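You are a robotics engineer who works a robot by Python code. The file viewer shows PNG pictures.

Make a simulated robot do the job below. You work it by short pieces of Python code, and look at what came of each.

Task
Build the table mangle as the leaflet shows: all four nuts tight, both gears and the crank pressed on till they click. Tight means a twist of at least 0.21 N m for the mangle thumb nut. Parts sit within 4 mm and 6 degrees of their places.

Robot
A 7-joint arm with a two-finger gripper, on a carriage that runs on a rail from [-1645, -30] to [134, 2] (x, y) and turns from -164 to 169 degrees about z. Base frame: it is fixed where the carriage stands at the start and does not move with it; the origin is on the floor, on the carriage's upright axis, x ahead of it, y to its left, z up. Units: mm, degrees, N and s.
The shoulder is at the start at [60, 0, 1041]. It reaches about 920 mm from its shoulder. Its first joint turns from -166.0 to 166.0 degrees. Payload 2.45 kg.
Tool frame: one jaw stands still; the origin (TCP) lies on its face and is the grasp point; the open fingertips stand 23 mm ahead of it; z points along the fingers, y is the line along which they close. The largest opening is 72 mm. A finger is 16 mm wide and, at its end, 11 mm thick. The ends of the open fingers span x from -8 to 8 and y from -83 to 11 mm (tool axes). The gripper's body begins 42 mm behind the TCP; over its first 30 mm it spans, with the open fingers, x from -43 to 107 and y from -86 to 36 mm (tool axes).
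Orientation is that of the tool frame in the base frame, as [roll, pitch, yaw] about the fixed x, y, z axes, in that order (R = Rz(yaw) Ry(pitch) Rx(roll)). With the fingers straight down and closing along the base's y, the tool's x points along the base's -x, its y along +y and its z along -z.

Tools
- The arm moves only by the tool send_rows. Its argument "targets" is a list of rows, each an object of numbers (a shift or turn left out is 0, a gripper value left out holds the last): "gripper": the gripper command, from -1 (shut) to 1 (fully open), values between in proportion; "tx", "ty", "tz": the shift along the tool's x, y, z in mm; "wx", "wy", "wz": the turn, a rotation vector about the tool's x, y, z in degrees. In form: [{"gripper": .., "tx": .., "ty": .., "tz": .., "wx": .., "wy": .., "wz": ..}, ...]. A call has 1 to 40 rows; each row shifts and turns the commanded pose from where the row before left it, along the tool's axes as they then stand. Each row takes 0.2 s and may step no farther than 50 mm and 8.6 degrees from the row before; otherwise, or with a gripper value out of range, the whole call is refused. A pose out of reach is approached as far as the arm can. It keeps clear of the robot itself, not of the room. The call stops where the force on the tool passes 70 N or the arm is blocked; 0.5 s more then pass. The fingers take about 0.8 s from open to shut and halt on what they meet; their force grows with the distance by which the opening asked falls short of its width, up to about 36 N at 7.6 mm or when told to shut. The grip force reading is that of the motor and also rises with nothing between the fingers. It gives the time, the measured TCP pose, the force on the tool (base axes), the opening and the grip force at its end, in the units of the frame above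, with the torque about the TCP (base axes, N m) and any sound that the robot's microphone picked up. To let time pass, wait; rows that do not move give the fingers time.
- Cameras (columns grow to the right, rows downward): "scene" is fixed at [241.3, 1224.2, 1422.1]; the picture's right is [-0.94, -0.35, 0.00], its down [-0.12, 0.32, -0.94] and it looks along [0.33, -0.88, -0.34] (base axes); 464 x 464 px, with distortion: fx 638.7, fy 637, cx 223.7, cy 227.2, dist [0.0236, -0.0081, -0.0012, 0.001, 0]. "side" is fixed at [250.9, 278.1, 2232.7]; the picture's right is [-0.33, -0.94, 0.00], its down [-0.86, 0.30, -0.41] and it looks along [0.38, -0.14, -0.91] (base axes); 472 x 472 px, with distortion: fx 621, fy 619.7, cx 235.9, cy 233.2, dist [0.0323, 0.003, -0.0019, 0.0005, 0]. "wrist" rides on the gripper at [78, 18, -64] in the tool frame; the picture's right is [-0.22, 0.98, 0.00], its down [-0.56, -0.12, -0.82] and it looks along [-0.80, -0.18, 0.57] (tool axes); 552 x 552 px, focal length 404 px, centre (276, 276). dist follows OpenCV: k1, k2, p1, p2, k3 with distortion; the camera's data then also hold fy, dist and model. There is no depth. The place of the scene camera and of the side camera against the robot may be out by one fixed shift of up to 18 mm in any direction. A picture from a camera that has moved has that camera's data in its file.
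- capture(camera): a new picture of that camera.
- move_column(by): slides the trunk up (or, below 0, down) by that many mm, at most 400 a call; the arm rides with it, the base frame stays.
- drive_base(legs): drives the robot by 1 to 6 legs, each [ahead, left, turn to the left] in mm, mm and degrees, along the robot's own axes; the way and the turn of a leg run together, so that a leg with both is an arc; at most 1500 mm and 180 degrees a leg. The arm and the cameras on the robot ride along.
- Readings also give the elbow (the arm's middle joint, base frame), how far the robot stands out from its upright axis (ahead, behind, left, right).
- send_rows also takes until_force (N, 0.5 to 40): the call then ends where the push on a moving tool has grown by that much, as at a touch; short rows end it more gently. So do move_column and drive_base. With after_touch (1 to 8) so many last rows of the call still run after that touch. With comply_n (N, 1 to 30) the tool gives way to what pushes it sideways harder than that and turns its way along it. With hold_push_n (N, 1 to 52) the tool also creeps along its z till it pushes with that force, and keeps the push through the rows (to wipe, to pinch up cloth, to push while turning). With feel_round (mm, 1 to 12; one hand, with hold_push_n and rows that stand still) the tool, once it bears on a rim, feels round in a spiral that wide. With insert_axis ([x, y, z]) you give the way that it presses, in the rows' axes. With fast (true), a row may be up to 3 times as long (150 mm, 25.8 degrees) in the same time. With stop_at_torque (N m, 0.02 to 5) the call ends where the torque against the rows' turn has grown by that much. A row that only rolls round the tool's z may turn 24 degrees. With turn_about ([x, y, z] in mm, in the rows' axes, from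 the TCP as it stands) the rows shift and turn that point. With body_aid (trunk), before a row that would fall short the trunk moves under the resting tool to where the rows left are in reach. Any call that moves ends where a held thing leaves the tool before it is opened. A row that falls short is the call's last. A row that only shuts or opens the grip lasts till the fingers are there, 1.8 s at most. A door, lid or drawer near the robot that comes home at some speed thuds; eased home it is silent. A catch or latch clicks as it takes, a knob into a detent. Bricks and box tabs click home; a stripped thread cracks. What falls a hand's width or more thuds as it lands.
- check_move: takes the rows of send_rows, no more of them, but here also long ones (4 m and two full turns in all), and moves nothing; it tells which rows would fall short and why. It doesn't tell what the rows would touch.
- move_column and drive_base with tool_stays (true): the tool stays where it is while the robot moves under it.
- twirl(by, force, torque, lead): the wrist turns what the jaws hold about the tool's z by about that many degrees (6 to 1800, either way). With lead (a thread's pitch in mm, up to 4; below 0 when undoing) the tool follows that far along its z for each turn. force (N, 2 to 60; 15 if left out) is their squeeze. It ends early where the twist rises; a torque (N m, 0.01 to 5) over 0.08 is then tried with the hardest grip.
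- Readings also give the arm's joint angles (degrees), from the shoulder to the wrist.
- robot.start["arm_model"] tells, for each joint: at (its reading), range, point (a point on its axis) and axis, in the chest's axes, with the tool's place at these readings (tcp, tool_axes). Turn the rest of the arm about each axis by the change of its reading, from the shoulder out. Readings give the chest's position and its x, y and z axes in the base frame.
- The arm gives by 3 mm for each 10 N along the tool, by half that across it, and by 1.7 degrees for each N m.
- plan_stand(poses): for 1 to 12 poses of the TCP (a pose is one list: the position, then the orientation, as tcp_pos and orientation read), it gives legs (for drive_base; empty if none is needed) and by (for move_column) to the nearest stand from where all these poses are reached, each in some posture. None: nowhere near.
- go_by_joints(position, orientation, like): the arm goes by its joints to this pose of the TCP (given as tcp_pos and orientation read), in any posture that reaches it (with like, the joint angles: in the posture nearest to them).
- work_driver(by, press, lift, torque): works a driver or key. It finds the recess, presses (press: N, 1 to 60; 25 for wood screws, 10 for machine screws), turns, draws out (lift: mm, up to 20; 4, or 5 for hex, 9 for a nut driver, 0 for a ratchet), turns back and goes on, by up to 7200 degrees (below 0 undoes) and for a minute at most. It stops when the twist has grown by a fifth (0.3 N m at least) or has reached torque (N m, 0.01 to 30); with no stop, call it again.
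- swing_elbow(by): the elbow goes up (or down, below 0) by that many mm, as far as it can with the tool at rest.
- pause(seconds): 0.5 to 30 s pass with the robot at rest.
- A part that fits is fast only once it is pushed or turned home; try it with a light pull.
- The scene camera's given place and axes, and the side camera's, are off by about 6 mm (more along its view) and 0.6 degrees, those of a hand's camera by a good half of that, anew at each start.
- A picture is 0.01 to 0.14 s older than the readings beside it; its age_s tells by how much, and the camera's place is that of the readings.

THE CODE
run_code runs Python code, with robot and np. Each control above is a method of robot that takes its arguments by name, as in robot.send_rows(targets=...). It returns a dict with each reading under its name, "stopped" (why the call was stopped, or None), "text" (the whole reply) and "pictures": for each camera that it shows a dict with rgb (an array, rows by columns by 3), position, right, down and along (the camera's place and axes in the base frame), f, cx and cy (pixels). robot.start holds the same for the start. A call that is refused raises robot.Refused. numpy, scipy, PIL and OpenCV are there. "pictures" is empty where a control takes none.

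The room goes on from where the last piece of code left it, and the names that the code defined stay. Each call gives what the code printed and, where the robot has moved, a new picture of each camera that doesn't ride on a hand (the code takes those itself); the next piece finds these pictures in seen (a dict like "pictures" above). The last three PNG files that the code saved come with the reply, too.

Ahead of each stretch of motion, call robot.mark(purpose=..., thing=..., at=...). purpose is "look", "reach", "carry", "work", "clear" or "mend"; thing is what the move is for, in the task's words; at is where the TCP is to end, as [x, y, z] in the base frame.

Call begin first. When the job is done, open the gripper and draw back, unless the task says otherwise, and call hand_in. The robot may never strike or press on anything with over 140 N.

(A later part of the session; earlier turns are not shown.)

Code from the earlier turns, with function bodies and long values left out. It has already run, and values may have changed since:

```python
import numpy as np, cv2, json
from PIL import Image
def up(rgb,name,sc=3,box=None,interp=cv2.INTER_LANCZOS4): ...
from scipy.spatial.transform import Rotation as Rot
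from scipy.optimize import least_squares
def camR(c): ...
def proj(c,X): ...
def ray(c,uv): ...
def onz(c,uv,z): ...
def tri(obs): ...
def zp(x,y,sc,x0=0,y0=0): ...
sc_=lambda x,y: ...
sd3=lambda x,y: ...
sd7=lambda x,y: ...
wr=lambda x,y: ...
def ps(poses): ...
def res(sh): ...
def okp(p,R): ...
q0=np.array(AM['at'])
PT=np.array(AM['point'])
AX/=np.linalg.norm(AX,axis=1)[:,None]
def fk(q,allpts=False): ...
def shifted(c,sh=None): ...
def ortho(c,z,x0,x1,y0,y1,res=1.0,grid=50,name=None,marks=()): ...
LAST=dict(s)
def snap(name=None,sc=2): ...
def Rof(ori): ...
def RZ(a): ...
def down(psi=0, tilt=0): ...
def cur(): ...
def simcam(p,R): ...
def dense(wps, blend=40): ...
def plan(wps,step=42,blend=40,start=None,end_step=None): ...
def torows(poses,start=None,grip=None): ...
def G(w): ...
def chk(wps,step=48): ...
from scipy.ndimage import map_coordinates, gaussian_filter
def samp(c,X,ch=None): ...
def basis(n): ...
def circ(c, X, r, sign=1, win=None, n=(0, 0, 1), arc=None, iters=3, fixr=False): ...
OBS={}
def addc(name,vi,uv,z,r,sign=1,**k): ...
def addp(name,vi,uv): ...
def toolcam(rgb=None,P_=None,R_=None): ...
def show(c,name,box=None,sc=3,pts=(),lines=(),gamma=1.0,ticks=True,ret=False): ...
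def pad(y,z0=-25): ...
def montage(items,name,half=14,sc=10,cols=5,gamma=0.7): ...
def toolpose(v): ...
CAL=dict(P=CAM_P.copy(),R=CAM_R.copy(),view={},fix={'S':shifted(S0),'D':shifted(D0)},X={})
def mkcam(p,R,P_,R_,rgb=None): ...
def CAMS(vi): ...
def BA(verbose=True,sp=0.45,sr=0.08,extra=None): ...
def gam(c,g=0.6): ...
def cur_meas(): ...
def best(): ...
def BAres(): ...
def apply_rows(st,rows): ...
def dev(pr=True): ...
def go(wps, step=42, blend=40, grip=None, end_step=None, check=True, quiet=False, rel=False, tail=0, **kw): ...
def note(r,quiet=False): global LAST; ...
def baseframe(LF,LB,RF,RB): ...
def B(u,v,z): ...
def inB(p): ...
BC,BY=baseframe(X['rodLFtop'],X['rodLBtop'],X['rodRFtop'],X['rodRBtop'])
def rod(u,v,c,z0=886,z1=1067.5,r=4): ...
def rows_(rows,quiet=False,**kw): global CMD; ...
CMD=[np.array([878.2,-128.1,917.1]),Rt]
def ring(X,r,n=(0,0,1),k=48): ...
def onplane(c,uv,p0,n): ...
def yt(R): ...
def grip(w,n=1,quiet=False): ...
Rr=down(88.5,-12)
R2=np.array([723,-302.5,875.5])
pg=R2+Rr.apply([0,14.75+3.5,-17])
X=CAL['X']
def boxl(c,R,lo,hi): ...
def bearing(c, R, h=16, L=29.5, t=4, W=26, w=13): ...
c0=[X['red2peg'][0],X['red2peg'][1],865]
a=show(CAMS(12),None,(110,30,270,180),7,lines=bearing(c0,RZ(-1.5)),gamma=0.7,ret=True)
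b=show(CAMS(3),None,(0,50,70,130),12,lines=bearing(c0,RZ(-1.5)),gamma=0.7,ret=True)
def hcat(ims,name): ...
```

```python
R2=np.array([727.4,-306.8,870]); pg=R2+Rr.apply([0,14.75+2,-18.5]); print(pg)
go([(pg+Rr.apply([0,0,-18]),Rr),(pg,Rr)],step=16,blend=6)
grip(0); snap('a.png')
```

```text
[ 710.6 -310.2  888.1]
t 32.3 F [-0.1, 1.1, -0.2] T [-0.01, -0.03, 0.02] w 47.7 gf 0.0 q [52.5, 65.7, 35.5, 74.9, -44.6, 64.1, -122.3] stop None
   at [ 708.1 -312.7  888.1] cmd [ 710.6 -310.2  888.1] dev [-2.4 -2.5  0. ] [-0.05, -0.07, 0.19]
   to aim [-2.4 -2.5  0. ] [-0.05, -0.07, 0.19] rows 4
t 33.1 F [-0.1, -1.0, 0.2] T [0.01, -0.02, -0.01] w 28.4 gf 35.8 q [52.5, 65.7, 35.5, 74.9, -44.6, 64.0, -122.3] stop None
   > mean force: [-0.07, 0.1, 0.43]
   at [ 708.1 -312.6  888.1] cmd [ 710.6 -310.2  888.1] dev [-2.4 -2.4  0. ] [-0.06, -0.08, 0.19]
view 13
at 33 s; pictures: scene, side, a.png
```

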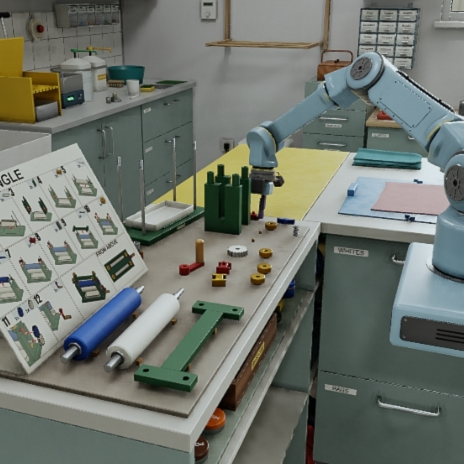

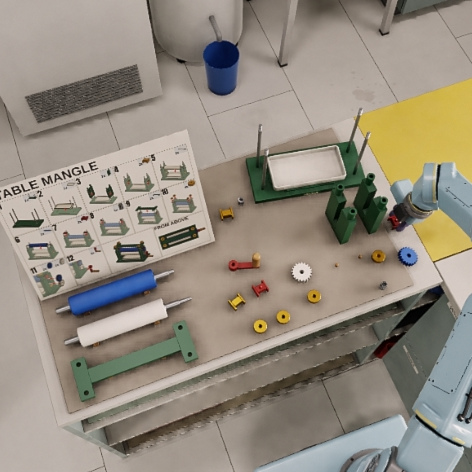

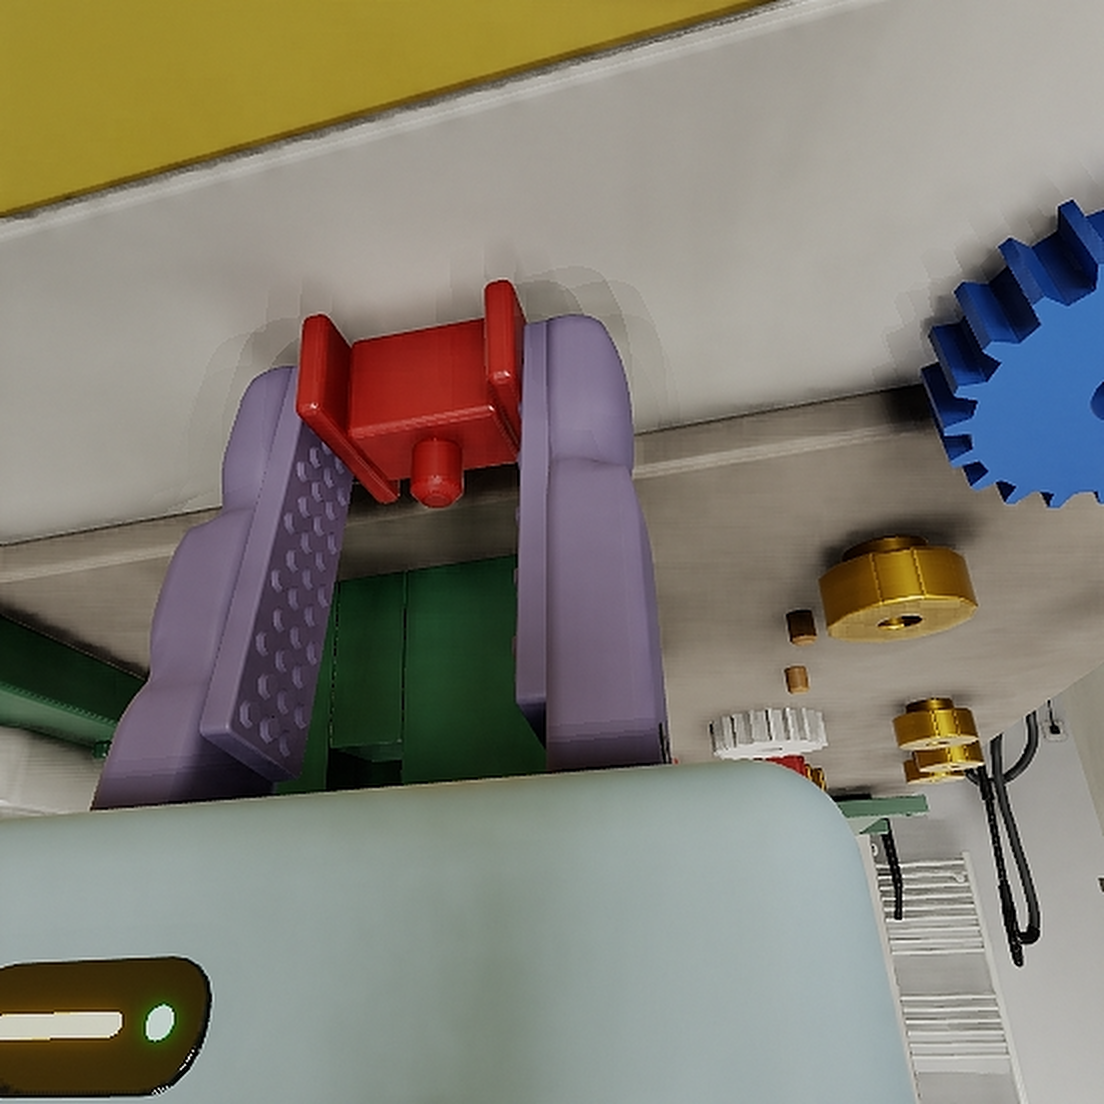

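```python
CMD[0]=CMD[0]+[-2,-0.8,0.6]
Rr2=down(125,-12); pl=np.array([598,-130,878])+Rr2.apply([2,14.3,-18.5])
robot.mark(purpose='carry',thing='red bearing',at=pl.tolist())
go([((706,-313,935),Rr),((605,-295,945),down(92,-12)),(pl+[0,0,40],Rr2),(pl+[0,0,8],Rr2)],blend=[20,45,15])
go([(pl+[0,0,-5],Rr2)],step=6,end_step=2,until_force=3)
snap('a.png')
```

```text
t 35.8 F [0.0, -0.6, 0.1] T [-0.04, -0.01, 0.0] w 28.4 gf 35.7 q [51.7, 51.8, 40.3, 115.7, -52.3, 45.0, -121.6] stop None
   at [ 590.2 -142.1  902.2] cmd [ 589.6 -143.   903.7] dev [ 0.6  0.9 -1.5] [-0.22, -0.06, -0.23]
   to aim [ 0.6  0.9 -1.5] [-0.22, -0.06, -0.23] rows 11
t 36.9 F [0.5, 0.3, 0.7] T [0.04, -0.01, -0.01] w 28.4 gf 35.6 q [51.3, 52.4, 39.8, 115.5, -52.5, 44.4, -121.2] stop stopped in row 3: the force on the tool changed by as much as was asked; the commanded pose now lies on the row's line, as far along as the tool got
   > stopped in row 3: the force on the tool changed by as much as was asked; the commanded pose now lies on the row's line, as far along as the tool got
   at [ 591.1 -141.7  897.3] cmd [ 589.6 -143.   897.3] dev [1.4 1.3 0. ] [-0.07, -0.08, -0.31]
   to aim [1.4 1.3 6.6] [-0.07, -0.08, -0.31] rows 3
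view 14
at 37 s; pictures: scene, side, a.png
```

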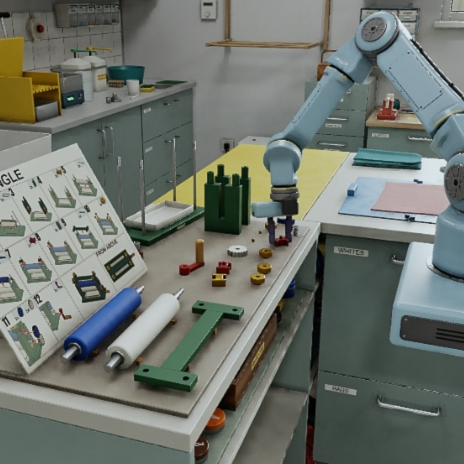

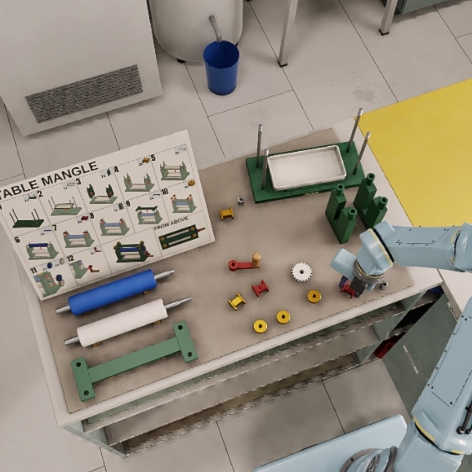

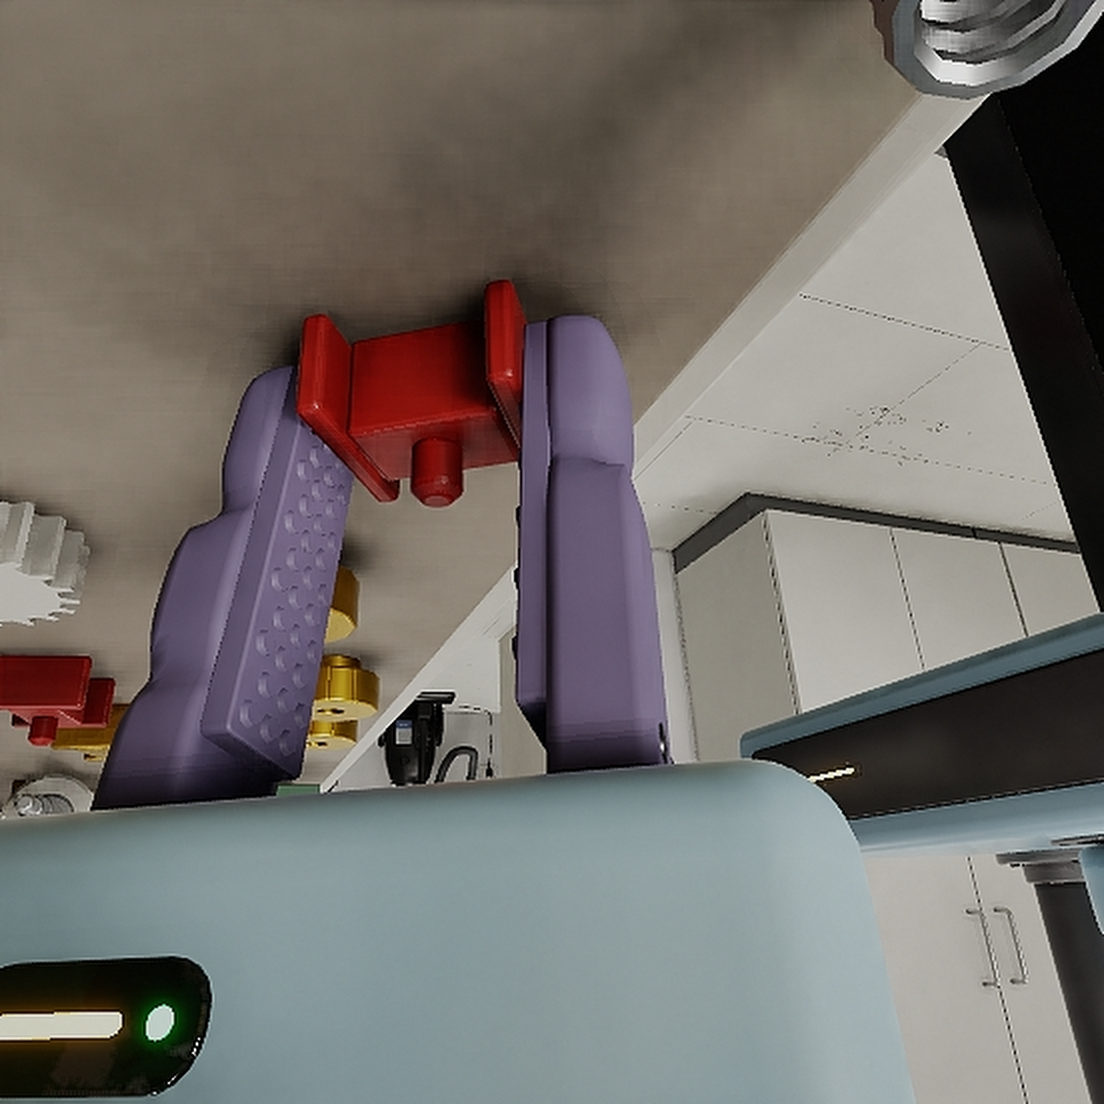

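```python
def jac(q):
    p,R,o=fk(q,True); J=np.zeros((6,7)); Rm=np.eye(3)
    for i in range(7):
        a=Rm@AX[i]; J[:3,i]=np.cross(a,p-o[i]); J[3:,i]=a*200; Rm=Rm@Rot.from_rotvec(AX[i]*np.radians(q[i]-q0[i])).as_matrix()
    return J
def chest(): 
    return np.array(LAST['chest position']),np.array(LAST['chest axes']).T
def simik(poses,q=None):
    q=np.array(LAST['joint angles'] if q is None else q,float); cp,cR=chest(); out=[]
    for p,R in poses:
        pt=cR.T@(np.array(p)-cp); Rt_=cR.T@R.as_matrix()
        for it in range(12):
            a,b=fk(q); e=np.r_[pt-a,200*Rot.from_matrix(Rt_@b.T).as_rotvec()]
            J=jac(q); q=q+np.degrees(J.T@np.linalg.solve(J@J.T+25*np.eye(6),e))
            if np.linalg.norm(e)<0.2: break
        out.append(q.copy())
    return np.array(out)
Rh=down(181.1,82)
C1=(X['ch1F']+X['ch1B'])/2*[1,1,0]; C2=(X['ch2F']+X['ch2B'])/2*[1,1,0]; print(C1,C2)
g1=C1+RZ(1.1).apply([-45+28,-10-3,944])
W=[(CMD[0]+Rr2.apply([0,1.5,-10]),Rr2),(CMD[0]+[0,-5,60],down(128,-5)),((610,-165,985),down(160,45)),(g1+[-75,0,20],Rh),(g1,Rh)]
ps_=plan(W,start=tuple(CMD)); print(simik(ps_)[::2].round())
print(robot.check_move(targets=torows(ps_,start=tuple(CMD)))['text'])
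Rb=down(180+BY,82)
W2=W+[(g1+[0,0,60],Rh),(B(115-10,-17,1160)-[100,30,0],Rb),(B(105,-17,1160),Rb),(B(105,-17,962),Rb)]
ps_=plan(W2,step=50,start=tuple(CMD)); print(len(ps_)); print(simik(ps_)[-15::2].round())
print(robot.check_move(targets=torows(ps_,start=tuple(CMD))[:40])['text'])
```

```text
[ 757.6 -166.2    0. ] [ 759.4 -241.3    0. ]
[[  52.   50.   41.  116.  -52.   46. -123.]
 [  52.   41.   41.  121.  -57.   40. -119.]
 [  45.   35.   32.  127.  -70.   25. -105.]
 [  37.   31.   20.  132. -120.   16.  -57.]
 [  49.   35.   34.  137. -152.   34.  -46.]
 [  54.   39.   38.  141. -174.   50.  -46.]
 [  58.   47.   39.  141. -197.   65.  -48.]
 [  61.   55.   39.  138. -218.   75.  -53.]
 [  63.   63.   39.  132. -233.   79.  -55.]
 [  58.   66.   39.  123. -232.   75.  -52.]]
every row is in reach
28
[[  63.   64.   39.  131. -234.   78.  -55.]
 [  58.   62.   41.  122. -227.   70.  -49.]
 [  52.   51.   45.  123. -210.   68.  -48.]
 [  43.   42.   47.  117. -189.   63.  -50.]
 [  32.   46.   45.  101. -176.   55.  -57.]
 [  28.   55.   42.   95. -181.   59.  -57.]
 [  26.   64.   39.   94. -191.   66.  -56.]
 [  25.   69.   37.   92. -195.   69.  -55.]]
every row is in reach
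at 37 s; pictures: scene, side
```

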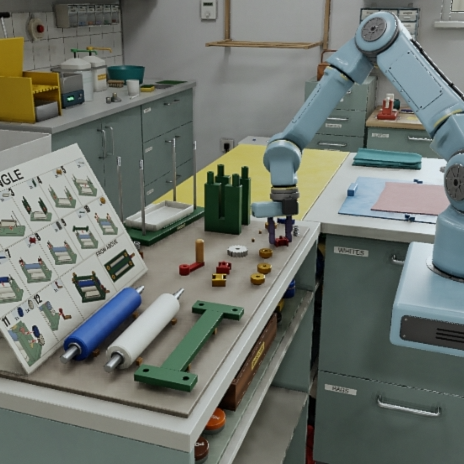

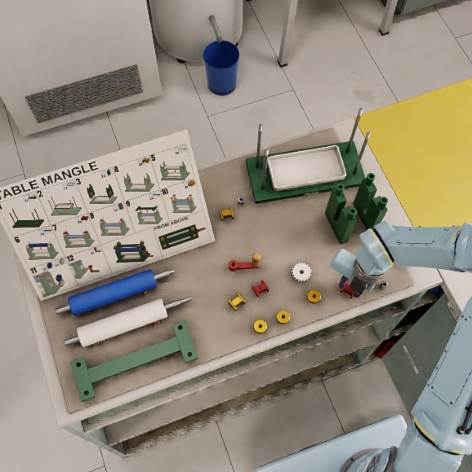

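```python
L1=np.linalg.norm(PT[3]-PT[1]);L2=np.linalg.norm(PT[5]-PT[3])
def manifold(p,R,seed,sw=range(-80,81,20)):
    cp,cR=chest(); pt=cR.T@(np.array(p)-cp); Rt_=cR.T@R.as_matrix(); w=pt-181.6*Rt_[:,2]; S_=PT[1]
    d=np.linalg.norm(w-S_); n=(w-S_)/d
    if d>733.5: return None
    a=(d*d+L1*L1-L2*L2)/(2*d); h=np.sqrt(L1*L1-a*a); upv=np.array([0,0,1.])-n*n[2]; upv/=np.linalg.norm(upv); rt=np.cross(n,upv); out={}
    for s_ in sw:
        el=S_+a*n+h*(np.cos(np.radians(s_))*upv+np.sin(np.radians(s_))*rt)
        def f(q):
            x,b,o=fk(q,True); return np.r_[x-pt,200*Rot.from_matrix(Rt_@b.T).as_rotvec(),0.3*(o[3]-el)]
        q=np.array(seed,float); q[0]=-np.degrees(np.arctan2(el[1],el[0]-60)); q[2]=s_*0.8; q[1]=np.degrees(np.arccos(el[2]/L1))-5
        sol=least_squares(f,q); q=sol.x
        if q[5]<0: q[5]*=-1;q[4]+=180;q[6]+=180
        q[[4,6]]=(q[[4,6]]+180)%360-180
        out[s_]=(q,cR@el+cp,sol.cost)
    return out
for tilt in (45,60):
  for lab,p,R in [('pick1',C1+[-25,-12,950],down(181,tilt)),('pick2',C2+[-25,-12,950],down(181,tilt)),('topL',B(105,-25,1160),down(180+BY,tilt)),('botL',B(105,-25,968),down(180+BY,tilt)),('botR',B(-125,-25,968),down(180+BY,tilt)),('dragged',[718,-270,968],down(157,tilt))]:
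    m=manifold(p,R,[30,50,30,100,-90,40,-80],(0,20,40,60))
    print(tilt,lab,' | '.join('%d: j5 %.0f j6 %.0f j7 %.0f ez %.0f'%(k,v[0][4],v[0][5],v[0][6],v[1][2]) for k,v in m.items()))
print(LAST['elbow'])
```

```text
45 pick1 0: j5 133 j6 32 j7 9 ez 1370 | 20: j5 166 j6 23 j7 -30 ez 1353 | 40: j5 -157 j6 28 j7 -81 ez 1304 | 60: j5 -143 j6 42 j7 -114 ez 1229
45 pick2 0: j5 130 j6 31 j7 38 ez 1356 | 20: j5 144 j6 16 j7 -10 ez 1340 | 40: j5 -149 j6 17 j7 -89 ez 1293 | 60: j5 -130 j6 32 j7 -127 ez 1222
45 topL 0: j5 -19 j6 24 j7 -169 ez 1392 | 20: j5 -62 j6 32 j7 -144 ez 1381 | 40: j5 -89 j6 47 j7 -137 ez 1350 | 60: j5 -110 j6 63 j7 -140 ez 1301
45 botL 0: j5 -122 j6 6 j7 -57 ez 1311 | 20: j5 -112 j6 22 j7 -88 ez 1298 | 40: j5 -120 j6 38 j7 -103 ez 1261 | 60: j5 -131 j6 54 j7 -117 ez 1205
45 botR 0: j5 87 j6 13 j7 89 ez 1298 | 20: j5 -61 j6 5 j7 -146 ez 1286 | 40: j5 -97 j6 21 j7 -132 ez 1251 | 60: j5 -112 j6 37 j7 -141 ez 1199
45 dragged 0: j5 163 j6 25 j7 -0 ez 1377 | 20: j5 -161 j6 28 j7 -49 ez 1361 | 40: j5 -146 j6 40 j7 -83 ez 1312 | 60: j5 -145 j6 56 j7 -106 ez 1238
60 pick1 0: j5 134 j6 58 j7 -9 ez 1350 | 20: j5 147 j6 48 j7 -30 ez 1333 | 40: j5 164 j6 43 j7 -57 ez 1283 | 60: j5 -179 j6 45 j7 -88 ez 1206
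60 pick2 0: j5 123 j6 54 j7 -1 ez 1338 | 20: j5 135 j6 40 j7 -19 ez 1322 | 40: j5 157 j6 31 j7 -48 ez 1274 | 60: j5 -175 j6 31 j7 -89 ez 1201
60 topL 0: j5 -126 j6 8 j7 -54 ez 1401 | 20: j5 -116 j6 24 j7 -87 ez 1388 | 40: j5 -123 j6 41 j7 -103 ez 1352 | 60: j5 -134 j6 57 j7 -117 ez 1295
60 botL 0: j5 -174 j6 30 j7 -16 ez 1305 | 20: j5 -162 j6 37 j7 -48 ez 1291 | 40: j5 -158 j6 46 j7 -74 ez 1252 | 60: j5 -161 j6 57 j7 -96 ez 1191
60 botR 0: j5 139 j6 30 j7 15 ez 1294 | 20: j5 161 j6 22 j7 -19 ez 1281 | 40: j5 -169 j6 23 j7 -65 ez 1243 | 60: j5 -153 j6 31 j7 -101 ez 1185
60 dragged 0: j5 159 j6 52 j7 -12 ez 1361 | 20: j5 171 j6 52 j7 -38 ez 1344 | 40: j5 -179 j6 56 j7 -65 ez 1294 | 60: j5 -174 j6 63 j7 -90 ez 1218
[417.5, -248.6, 1326.7]
at 37 s; pictures: none, as the robot has not moved
```

```python
robot.mark(purpose='clear',thing='red bearing',at=(CMD[0]+[0,-5,60]).tolist())
grip(40)
Rh=down(181.1,45)
g1=C1+RZ(1.1).apply([-45+8,-10-3.5,869.5+92])
robot.mark(purpose='reach',thing='cheek',at=g1.tolist())
W=[(CMD[0]+Rr2.apply([0,1.5,-12]),Rr2),(CMD[0]+[0,-8,75],down(128,-8)),((625,-175,1015),down(165,30)),(g1+Rh.apply([0,0,-60]),Rh)]
go(W,blend=[4,30,30]); print(LAST['elbow'])
snap('a.png')
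```

```text
t 37.5 F [-0.5, -0.7, -1.0] T [0.02, -0.01, 0.02] w 40.6 gf 0.1 q [51.4, 52.4, 39.8, 115.6, -52.7, 44.4, -121.6] stop None
   > mean force: [0.24, 0.27, -0.21]
   at [ 589.4 -142.5  896.8] cmd [ 589.6 -143.   897.3] dev [-0.2  0.5 -0.5] [0.0, -0.05, 0.2]
t 40.9 F [-0.3, 0.9, 0.3] T [0.02, -0.03, 0.02] w 40.6 gf 0.0 q [68.5, 48.7, 56.7, 125.6, -151.7, 26.1, -82.9] stop None
   at [ 679.1 -180.7 1004. ] cmd [ 678.5 -181.3 1003.9] dev [0.7 0.6 0.1] [-0.1, 0.23, -0.17]
   to aim [0.7 0.6 0.1] [-0.1, 0.23, -0.17] rows 14
[333.1, -283.7, 1356.5]
view 15
at 41 s; pictures: scene, side, a.png
```

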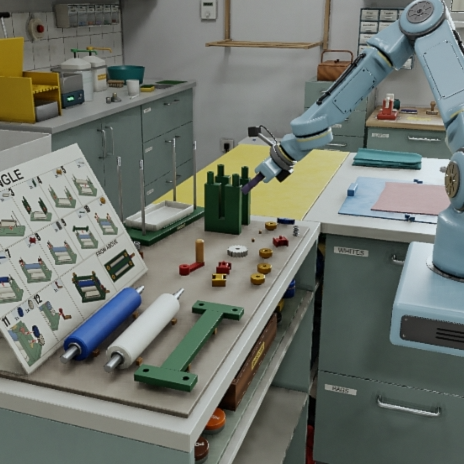

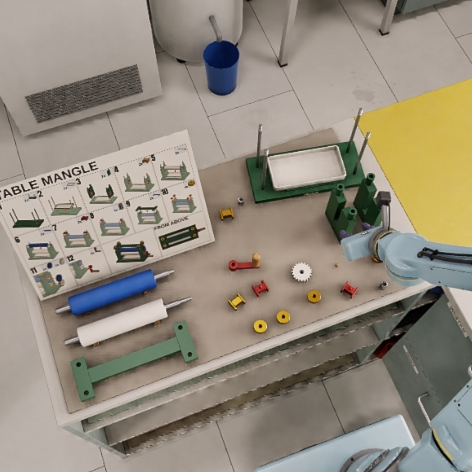

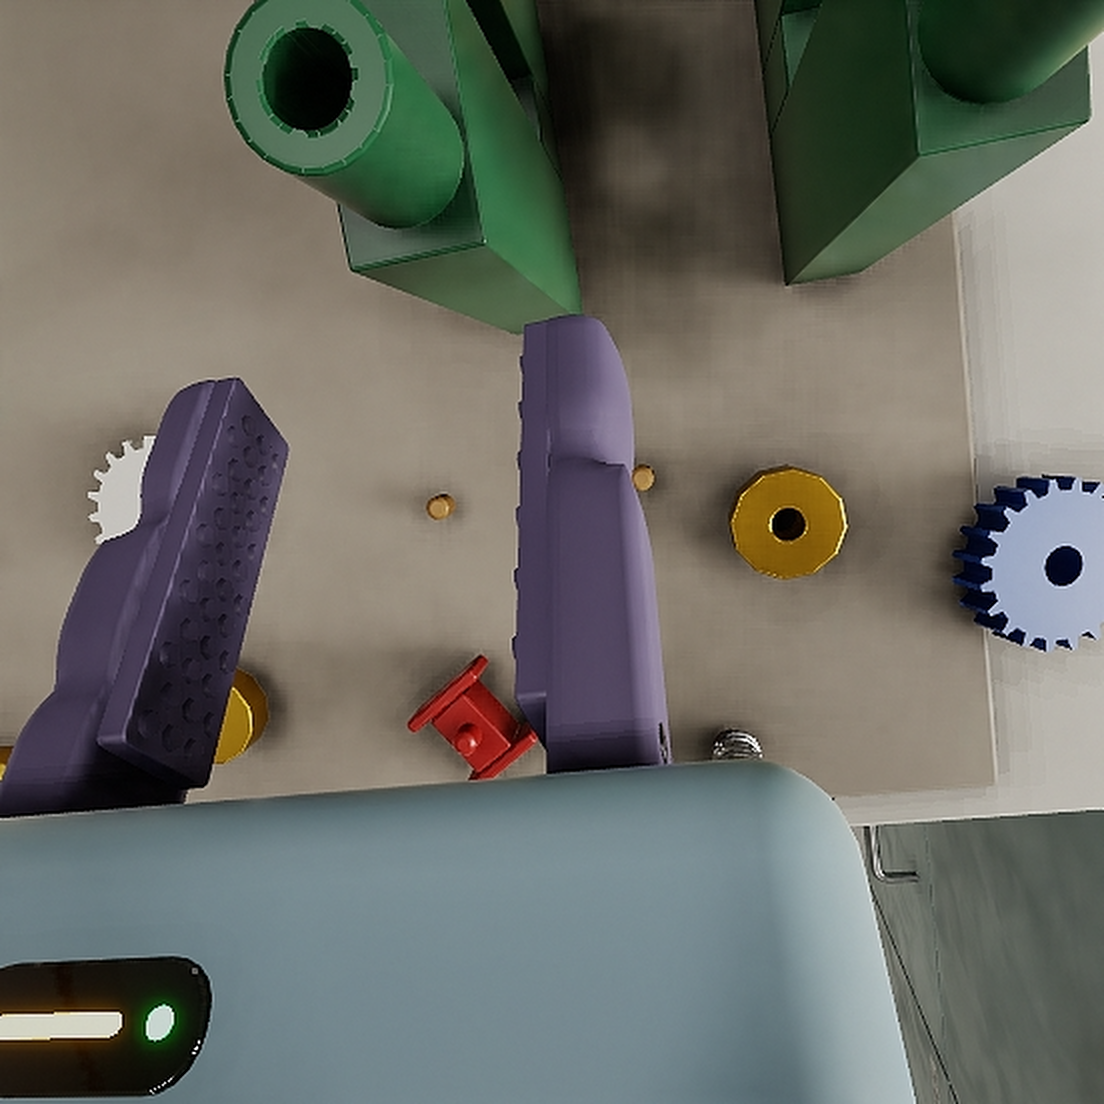

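```python
addc('ch1F',15,wr(309,78),1019.5,9,sign=0,win=1.2); addc('nut4',15,wr(788,523),885,4.3); addc('bgear',15,wr(1064,566),877.2,5); addp('peg1',15,wr(438,509)); addp('matFR',15,wr(993,784))
BAres(); X=CAL['X']
for n in ('ch1F','ch1B','ch2F','ch2B','rodLFtop','rodLBtop','rodRFtop','rodRBtop','matFR'): print(n,X[n])
C1=(X['ch1F']+X['ch1B'])/2*[1,1,0]; C2=(X['ch2F']+X['ch2B'])/2*[1,1,0]
def cheek(c,R):
    # origin bottom centre; local x along its width
    L=boxl(c,R,(-45,-10,0),(-7.5,10,122))+boxl(c,R,(7.5,-10,0),(45,10,122))+boxl(c,R,(-7.5,-10,0),(7.5,10,35.5))
    for v in(-32,32): L+=[np.array(c)+R.apply(ring([v,0,150],9)),np.array(c)+R.apply(ring([v,0,122],9))]
    return L
show(CAMS(15),'a.png',(90,0,552,200),3.5,lines=cheek(C1+[0,0,869.5],RZ(1.1))+cheek(C2+[0,0,869.5],RZ(1.1)),gamma=0.6)
```

```text
ch1F 15 [ 724.6 -167.  1019.5] r 8.54 e 0.09 moved [-2.8  1.2]
nut4 15 [ 651.3 -225.5  885. ] r 4.38 e 0.05 moved [-0.   0.6]
bgear 15 [ 630.7 -295.3  877.2] r 4.90 e 0.28 moved [-0.3 -0.2]
cost 140.8 dof 203 mount [-1.78, 2.0, 1.06, -0.24, -0.17, -0.22] sd [0.21, 0.27, 0.49, 0.05, 0.05, 0.05] fing [-0.3, 0.22, 0.8, 0.91]
0 rms 0.17 [-0.09, 0.22, -0.25, -0.01, 0.03, 0.01] []
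1 rms 0.19 [0.59, 0.2, -0.15, -0.0, -0.02, 0.01] []
2 rms 0.30 [-0.36, -0.6, 0.36, -0.05, 0.0, -0.05] [('handle', [0.7, 1.0])]
3 rms 0.22 [0.01, 0.44, 0.36, 0.03, 0.0, -0.03] []
4 rms 0.29 [0.49, 0.48, -0.13, 0.03, -0.04, 0.01] []
5 rms 0.17 [0.04, -0.39, -0.0, 0.0, 0.0, -0.01] []
6 rms 0.10 [-0.38, 0.01, -0.01, -0.01, 0.0, 0.04] []
7 rms 0.09 [-0.07, -0.06, -0.03, -0.01, -0.0, 0.04] []
9 rms 0.17 [-0.1, -0.52, -0.07, 0.09, -0.02, -0.03] []
11 rms 0.28 [-0.34, 0.1, 0.1, 0.0, -0.01, 0.02] []
12 rms 0.30 [-0.09, 0.0, -0.24, -0.07, -0.01, 0.08] []
15 rms 0.14 [0.29, 0.13, 0.08, 0.02, -0.0, -0.03] []
S rms 0.40  [('hub', [1.6, -0.0]), ('matFR', [-0.2, 1.3])]
D rms 0.28  []
F rms 0.22  
ch1F [ 725.2 -166.8 1019.2]
ch1B [ 789.7 -165.7 1018.9]
ch2F [ 726.9 -242.  1018.9]
ch2B [ 791.8 -240.7 1018.4]
rodLFtop [ 905.5  -33.2 1068.6]
rodLBtop [ 969.1  -43.5 1068.4]
rodRFtop [ 870.3 -261.1 1067.8]
rodRBtop [ 932.4 -270.4 1068.3]
matFR [ 565.  -278.4  867. ]
at 41 s; pictures: a.png
```

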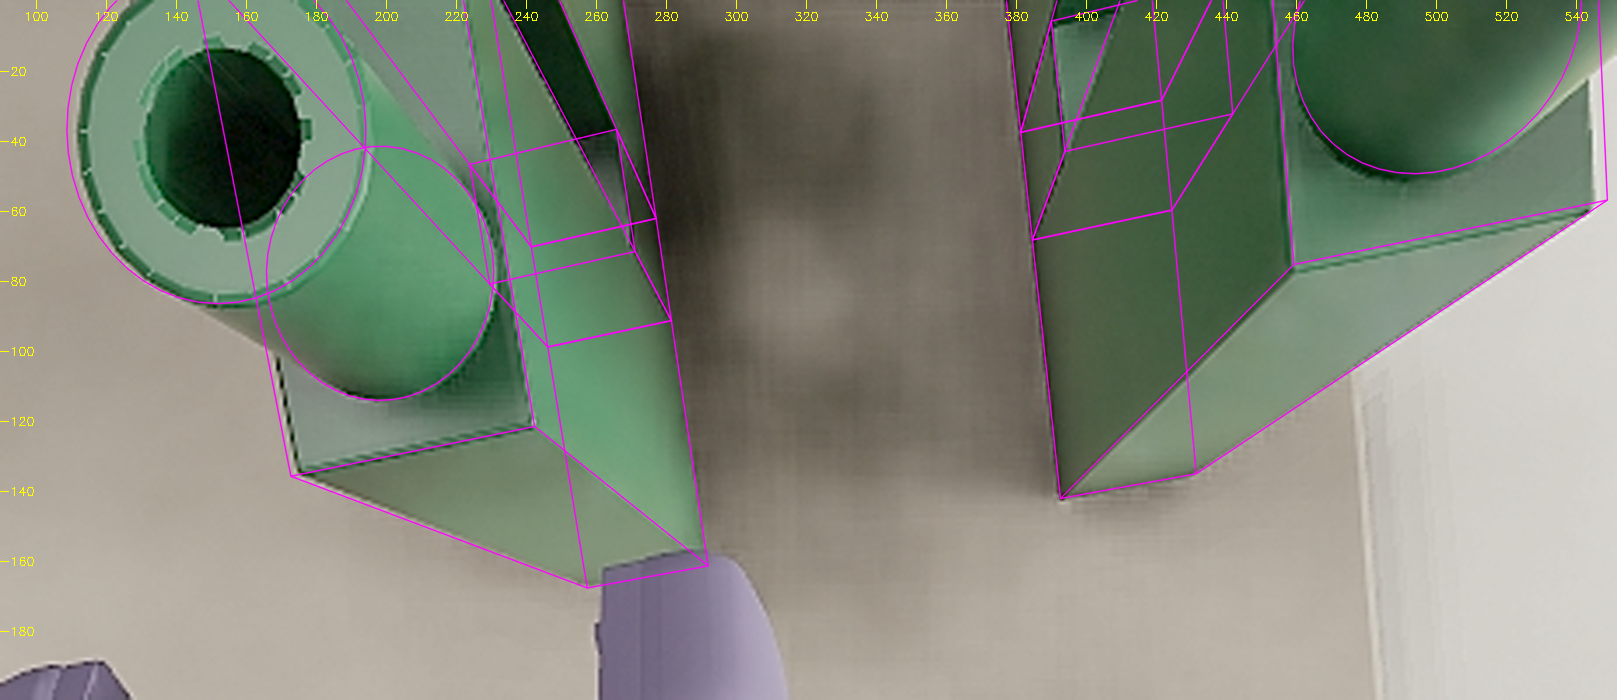

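```python
g1=C1+RZ(1.1).apply([-45+7.5,-10-3,869.5+92])
go([(g1+Rh.apply([0,0,-12]),Rh),(g1+RZ(1.1).apply([0,1.5,0]),Rh)],step=20,blend=5,rel=True)
p,R=best(); print('in cheek frame',RZ(1.1).inv().apply(p-C1))
snap('a.png')
```

```text
t 42.1 F [0.0, -0.1, 0.1] T [0.02, 0.03, 0.0] w 40.6 gf 0.1 q [62.9, 57.1, 54.3, 118.7, -152.5, 29.4, -87.6] stop None
   at [ 721.7 -178.   962. ] cmd [ 719.7 -178.8  961.6] dev [2.  0.8 0.4] [-0.14, 0.16, -0.01]
   to aim [1.5 0.5 0.5] [-0.04, -0.06, 0.16] rows 4
in cheek frame [-36. -11. 962.]
view 16
at 42 s; pictures: scene, side, a.png
```

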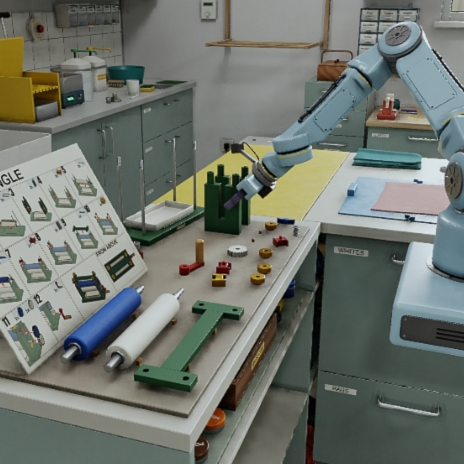

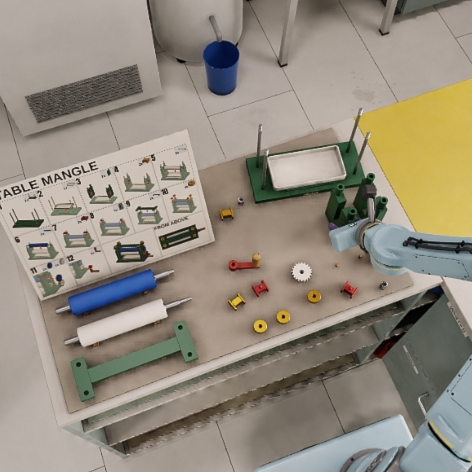

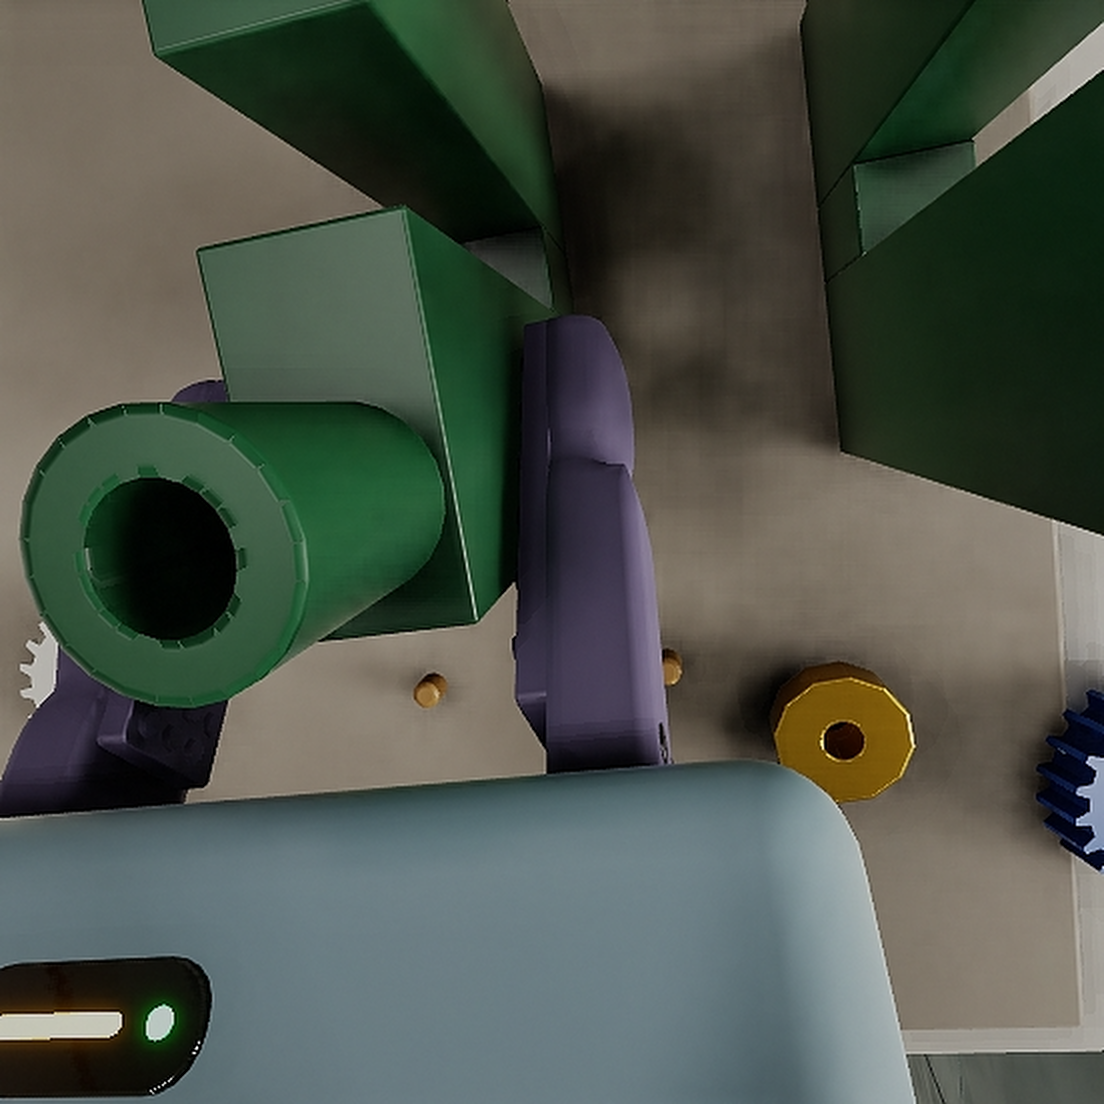

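```python
addc('nut4',16,wr(843,741),885,4.3); addp('peg1',16,wr(427,694)); addp('matFR',16,wr(1077,1026))
grip(0); snap()
BC,BY=baseframe(X['rodLFtop'],X['rodLBtop'],X['rodRFtop'],X['rodRBtop']); print(BC,BY)
Rb=down(180+BY,45)
hv=B(115-9.5+24,-36,1068.3+14+92.5)
robot.mark(purpose='carry',thing='cheek',at=B(105.5,-36,980).tolist())
go([(CMD[0]+[0,0,60],Rh),((770,-95,1172),down(176,45)),(hv,Rb)],blend=[25,50])
snap('a.png'); print(LAST['elbow'])
```

```text
nut4 16 [ 652.2 -225.6  885. ] r 4.40 e 0.05 moved [ 0.1 -0.2]
t 42.9 F [-0.2, 0.8, 0.6] T [0.01, -0.03, 0.02] w 19.3 gf 36.1 q [62.9, 57.1, 54.4, 118.7, -152.5, 29.4, -87.6] stop None
   > mean force: [-0.1, 0.57, -0.02]
   at [ 721.5 -177.5  962.1] cmd [ 719.7 -178.8  961.6] dev [1.8 1.3 0.5] [-0.13, 0.16, 0.02]
view 17
[ 919.3 -152.1    0. ] -8.973395520136904
t 46.7 F [0.0, 0.4, -7.6] T [-0.01, 0.29, -0.01] w 19.3 gf 35.8 q [21.8, 43.0, 39.7, 76.2, -73.9, 40.4, -138.7] stop None
   at [ 905.6  -18.4 1173.5] cmd [ 904.   -18.5 1174.8] dev [ 1.6  0.2 -1.3] [-0.03, 0.26, -0.03]
   to aim [ 1.6  0.2 -1.3] [-0.03, 0.26, -0.03] rows 12
view 18
[472.9, -89.0, 1377.4]
at 47 s; pictures: scene, side, a.png
```

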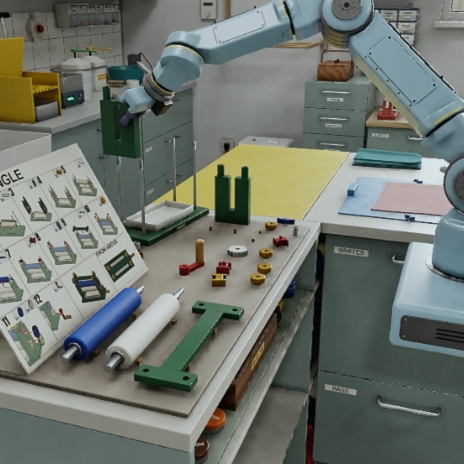

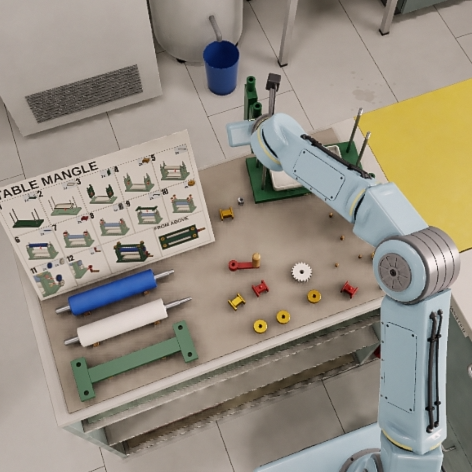

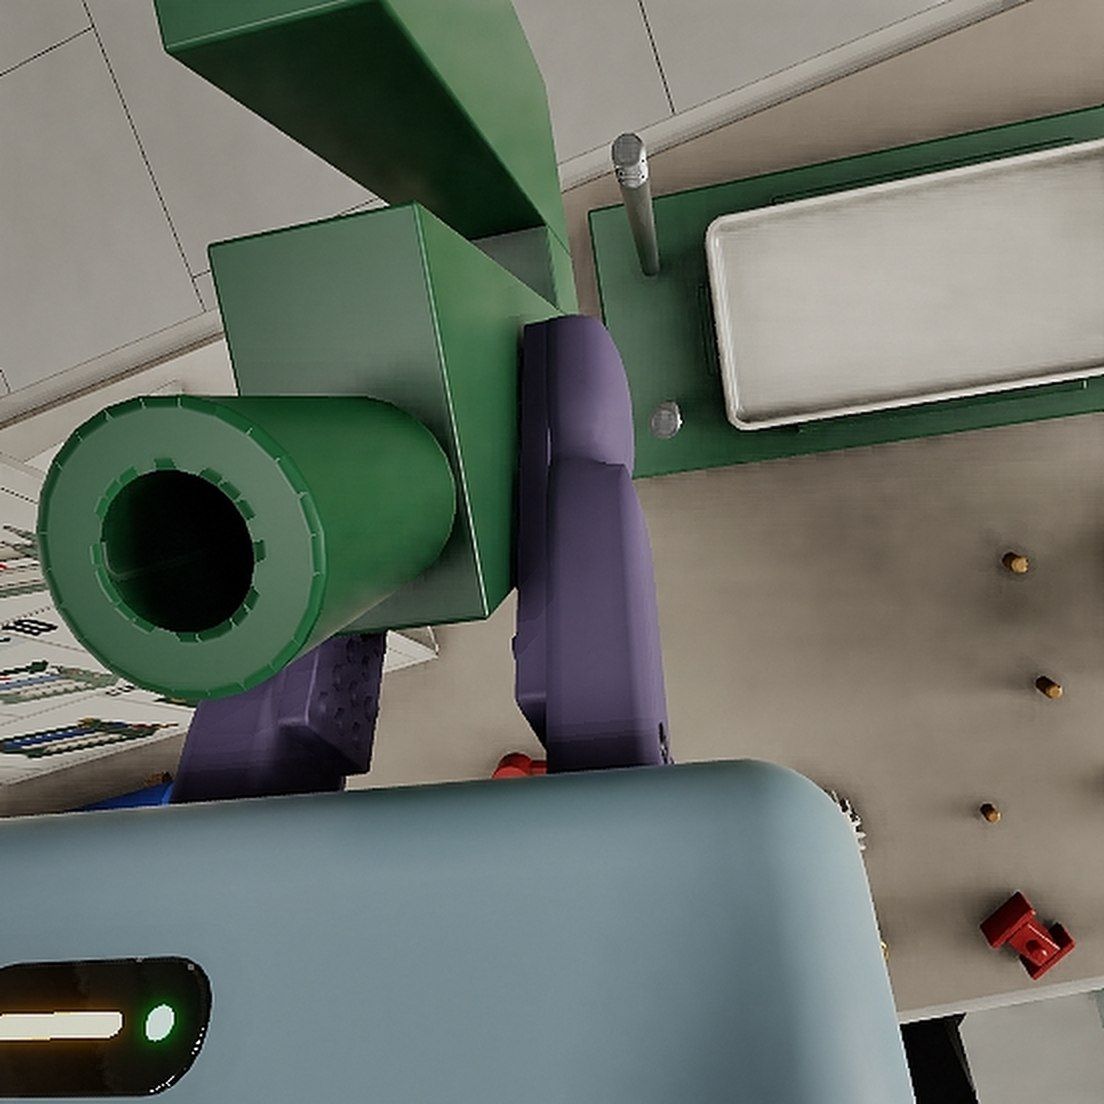

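```python
def edge_obs(c,segs,win=3.0,step=2.0):
    # segs: polylines in world coordinates; returns sample points, image normals and the edge found along them
    im=gaussian_filter(c['rgb'].astype(float),(0.5,0.5,0)); im=255*(im/255)**0.6; out=[]
    for si,L in enumerate(segs):
        L=np.array(L,float)
        for a,b in zip(L[:-1],L[1:]):
            ua,ub=proj(c,[a,b]); ln=np.linalg.norm(ub-ua)
            if ln<1e-3: continue
            n=np.array([-(ub-ua)[1],(ub-ua)[0]])/ln; k=max(1,int(ln/step))
            for t in (np.arange(k)+.5)/k:
                Xp=a+t*(b-a); u=proj(c,Xp)[0]
                if not(2<u[0]<im.shape[1]-3 and 2<u[1]<im.shape[0]-3): continue
                ss=np.arange(-win,win+.01,.25); Q=u+ss[:,None]*n
                I=np.stack([map_coordinates(im[...,j],[Q[:,1],Q[:,0]],order=1,mode='nearest') for j in range(3)],1)
                g=np.linalg.norm(np.gradient(gaussian_filter(I,(1.5,0)),axis=0),axis=1); j=g.argmax()
                if g[j]<0.8 or j in(0,len(ss)-1): continue
                w=np.maximum(g-0.6*g[j],0); w[np.abs(np.arange(len(ss))-j)>5]=0
                out.append((si,Xp,n,u+n*(w@ss)/w.sum()))
    return out
def fitpose(cams,segs_list,p0,R0,sp=(2,2,2),sr=(1,1,1),wins=(5,3,2),pr=True):
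    # segs in the object's frame, one list per camera
    if isinstance(cams,dict): cams=[cams];segs_list=[segs_list]
    x=np.zeros(6); pose=lambda x:(np.array(p0)+x[:3],Rot.from_rotvec(np.radians(x[3:]))*R0)
    for win in wins:
        p,R=pose(x); data=[]
        for c,segs in zip(cams,segs_list):
            o=edge_obs(c,[p+R.apply(np.array(L,float)) for L in segs],win)
            data.append((c,R.inv().apply(np.array([a[1] for a in o])-p),np.array([a[2] for a in o]),np.array([a[3] for a in o]),np.array([a[0] for a in o])))
        def f(x):
            p,R=pose(x); e=np.concatenate([((proj(c,p+R.apply(Xo))-u)*n).sum(1) for c,Xo,n,u,_ in data])
            return np.r_[e/(1+(e/0.6)**2)**.4/1.5,x[:3]/sp,x[3:]/sr]
        sol=least_squares(f,x); x=sol.x
    p,R=pose(x)
    if pr:
        for c,Xo,n,u,si in data:
            e=((proj(c,p+R.apply(Xo))-u)*n).sum(1); print('  edges',[round(float(np.median(e[si==k])),1) if (si==k).any() else None for k in range(si.max()+1)])
        print('  shift',x.round(2).tolist(),'sd',np.sqrt(np.diag(np.linalg.inv(sol.jac.T@sol.jac))).round(2).tolist())
    return p,R
addc('rodLBtop',18,wr(629,151),1068.3,3.6,sign=0,win=1); addc('rodLFtop',18,wr(665,421),1068.3,3.6,sign=0,win=1)
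addp('peg1',18,wr(994,816)); addp('pegc1F',18,wr(1055,690)); addp('pegc1B',18,wr(1021,564))
BAres(); X=CAL['X']
c=CAMS(18); ht=9.8
CH_E=[[[-45,-ht,122],[-7.5,-ht,122]],[[-7.5,-ht,122],[-7.5,ht,122]],[[-7.5,ht,122],[-19,ht,122]],[[7.5,-ht+2,122],[7.5,ht,122]],[[7.5,ht,122],[7.5,ht,55]],[[7.5,-ht,110],[7.5,-ht,38]],
 [[45,-ht,2],[-5,-ht,2*0]],[[45,-ht,0],[45,-ht,50]],[[-45,-ht,122],[-45,-ht,105]],[[-45,-ht,122],[-45,0,122]],ring([-32,0,150],9,k=30),[[-7.5,-ht,120],[-7.5,-ht,45]]]
CH_E[6]=[[44,-ht,0],[-5,-ht,0]]
p0=c['tp']+RZ(BY).apply([36,9.7,-92.5]); pc,Rc_=fitpose(c,CH_E,p0,RZ(BY))
show(c,'a.png',(0,0,400,380),4,lines=cheek(pc,Rc_)+[ring(X['rodLBtop'],4),ring(X['rodLFtop'],4)],gamma=0.6)
for n in ('rodLFtop','rodLBtop','rodRFtop','rodRBtop'): print(n,X[n])
print(pc,Rc_.as_euler('xyz',degrees=True).round(2).tolist(),CAL['view'][18])
```

```text
rodLBtop 18 [ 969.3  -44.3 1068.3] r 3.88 e 0.14 moved [-1. -0.]
rodLFtop 18 [ 906.1  -34.9 1068.3] r 3.52 e 0.12 moved [0.4 1.2]
cost 149.7 dof 215 mount [-1.81, 1.98, 0.84, -0.23, -0.17, -0.17] sd [0.2, 0.24, 0.46, 0.05, 0.05, 0.05] fing [-0.3, 0.03, 0.72, 1.02]
0 rms 0.21 [-0.03, 0.3, -0.24, 0.01, 0.04, 0.01] []
1 rms 0.20 [0.59, 0.24, -0.15, 0.0, -0.03, 0.03] []
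2 rms 0.30 [-0.36, -0.56, 0.37, -0.05, -0.0, -0.04] []
3 rms 0.22 [0.04, 0.45, 0.39, 0.04, -0.0, -0.02] []
4 rms 0.29 [0.52, 0.48, -0.1, 0.03, -0.05, 0.0] []
5 rms 0.17 [0.11, -0.47, -0.0, -0.0, -0.0, -0.02] []
6 rms 0.09 [-0.3, -0.08, -0.04, -0.0, 0.0, 0.04] []
7 rms 0.10 [-0.11, -0.1, -0.07, -0.01, 0.0, 0.04] []
9 rms 0.17 [-0.07, -0.58, -0.03, 0.09, -0.02, -0.03] []
11 rms 0.28 [-0.34, 0.05, 0.07, -0.0, -0.01, 0.02] []
12 rms 0.31 [-0.23, -0.07, -0.23, -0.07, -0.01, 0.08] []
15 rms 0.26 [0.46, -0.13, 0.23, -0.01, 0.01, -0.04] []
16 rms 0.14 [-0.31, 0.04, -0.14, 0.03, -0.01, 0.03] []
18 rms 0.13 [0.03, 0.44, -0.04, 0.06, -0.02, -0.04] []
S rms 0.38  [('hub', [1.6, -0.0]), ('matFR', [-0.2, 1.2])]
D rms 0.28  []
F rms 0.21  
  edges [-0.1, 1.9, 0.2, -0.3, 0.3, -0.3, 0.2, 1.4, 0.6, -0.7, 0.2, -1.9]
  shift [2.04, 0.22, -0.51, 0.12, -0.65, -0.71] sd [0.16, 0.12, 0.06, 0.08, 0.06, 0.12]
rodLFtop [ 906.   -34.1 1068.8]
rodLBtop [ 969.2  -43.7 1068.6]
rodRFtop [ 870.3 -261.4 1068.1]
rodRBtop [ 932.3 -270.7 1068.5]
[ 944.7  -13.7 1080.4] [0.23, -0.62, -9.68] [ 0.   0.4 -0.   0.1 -0.  -0. ]
at 47 s; pictures: a.png
```

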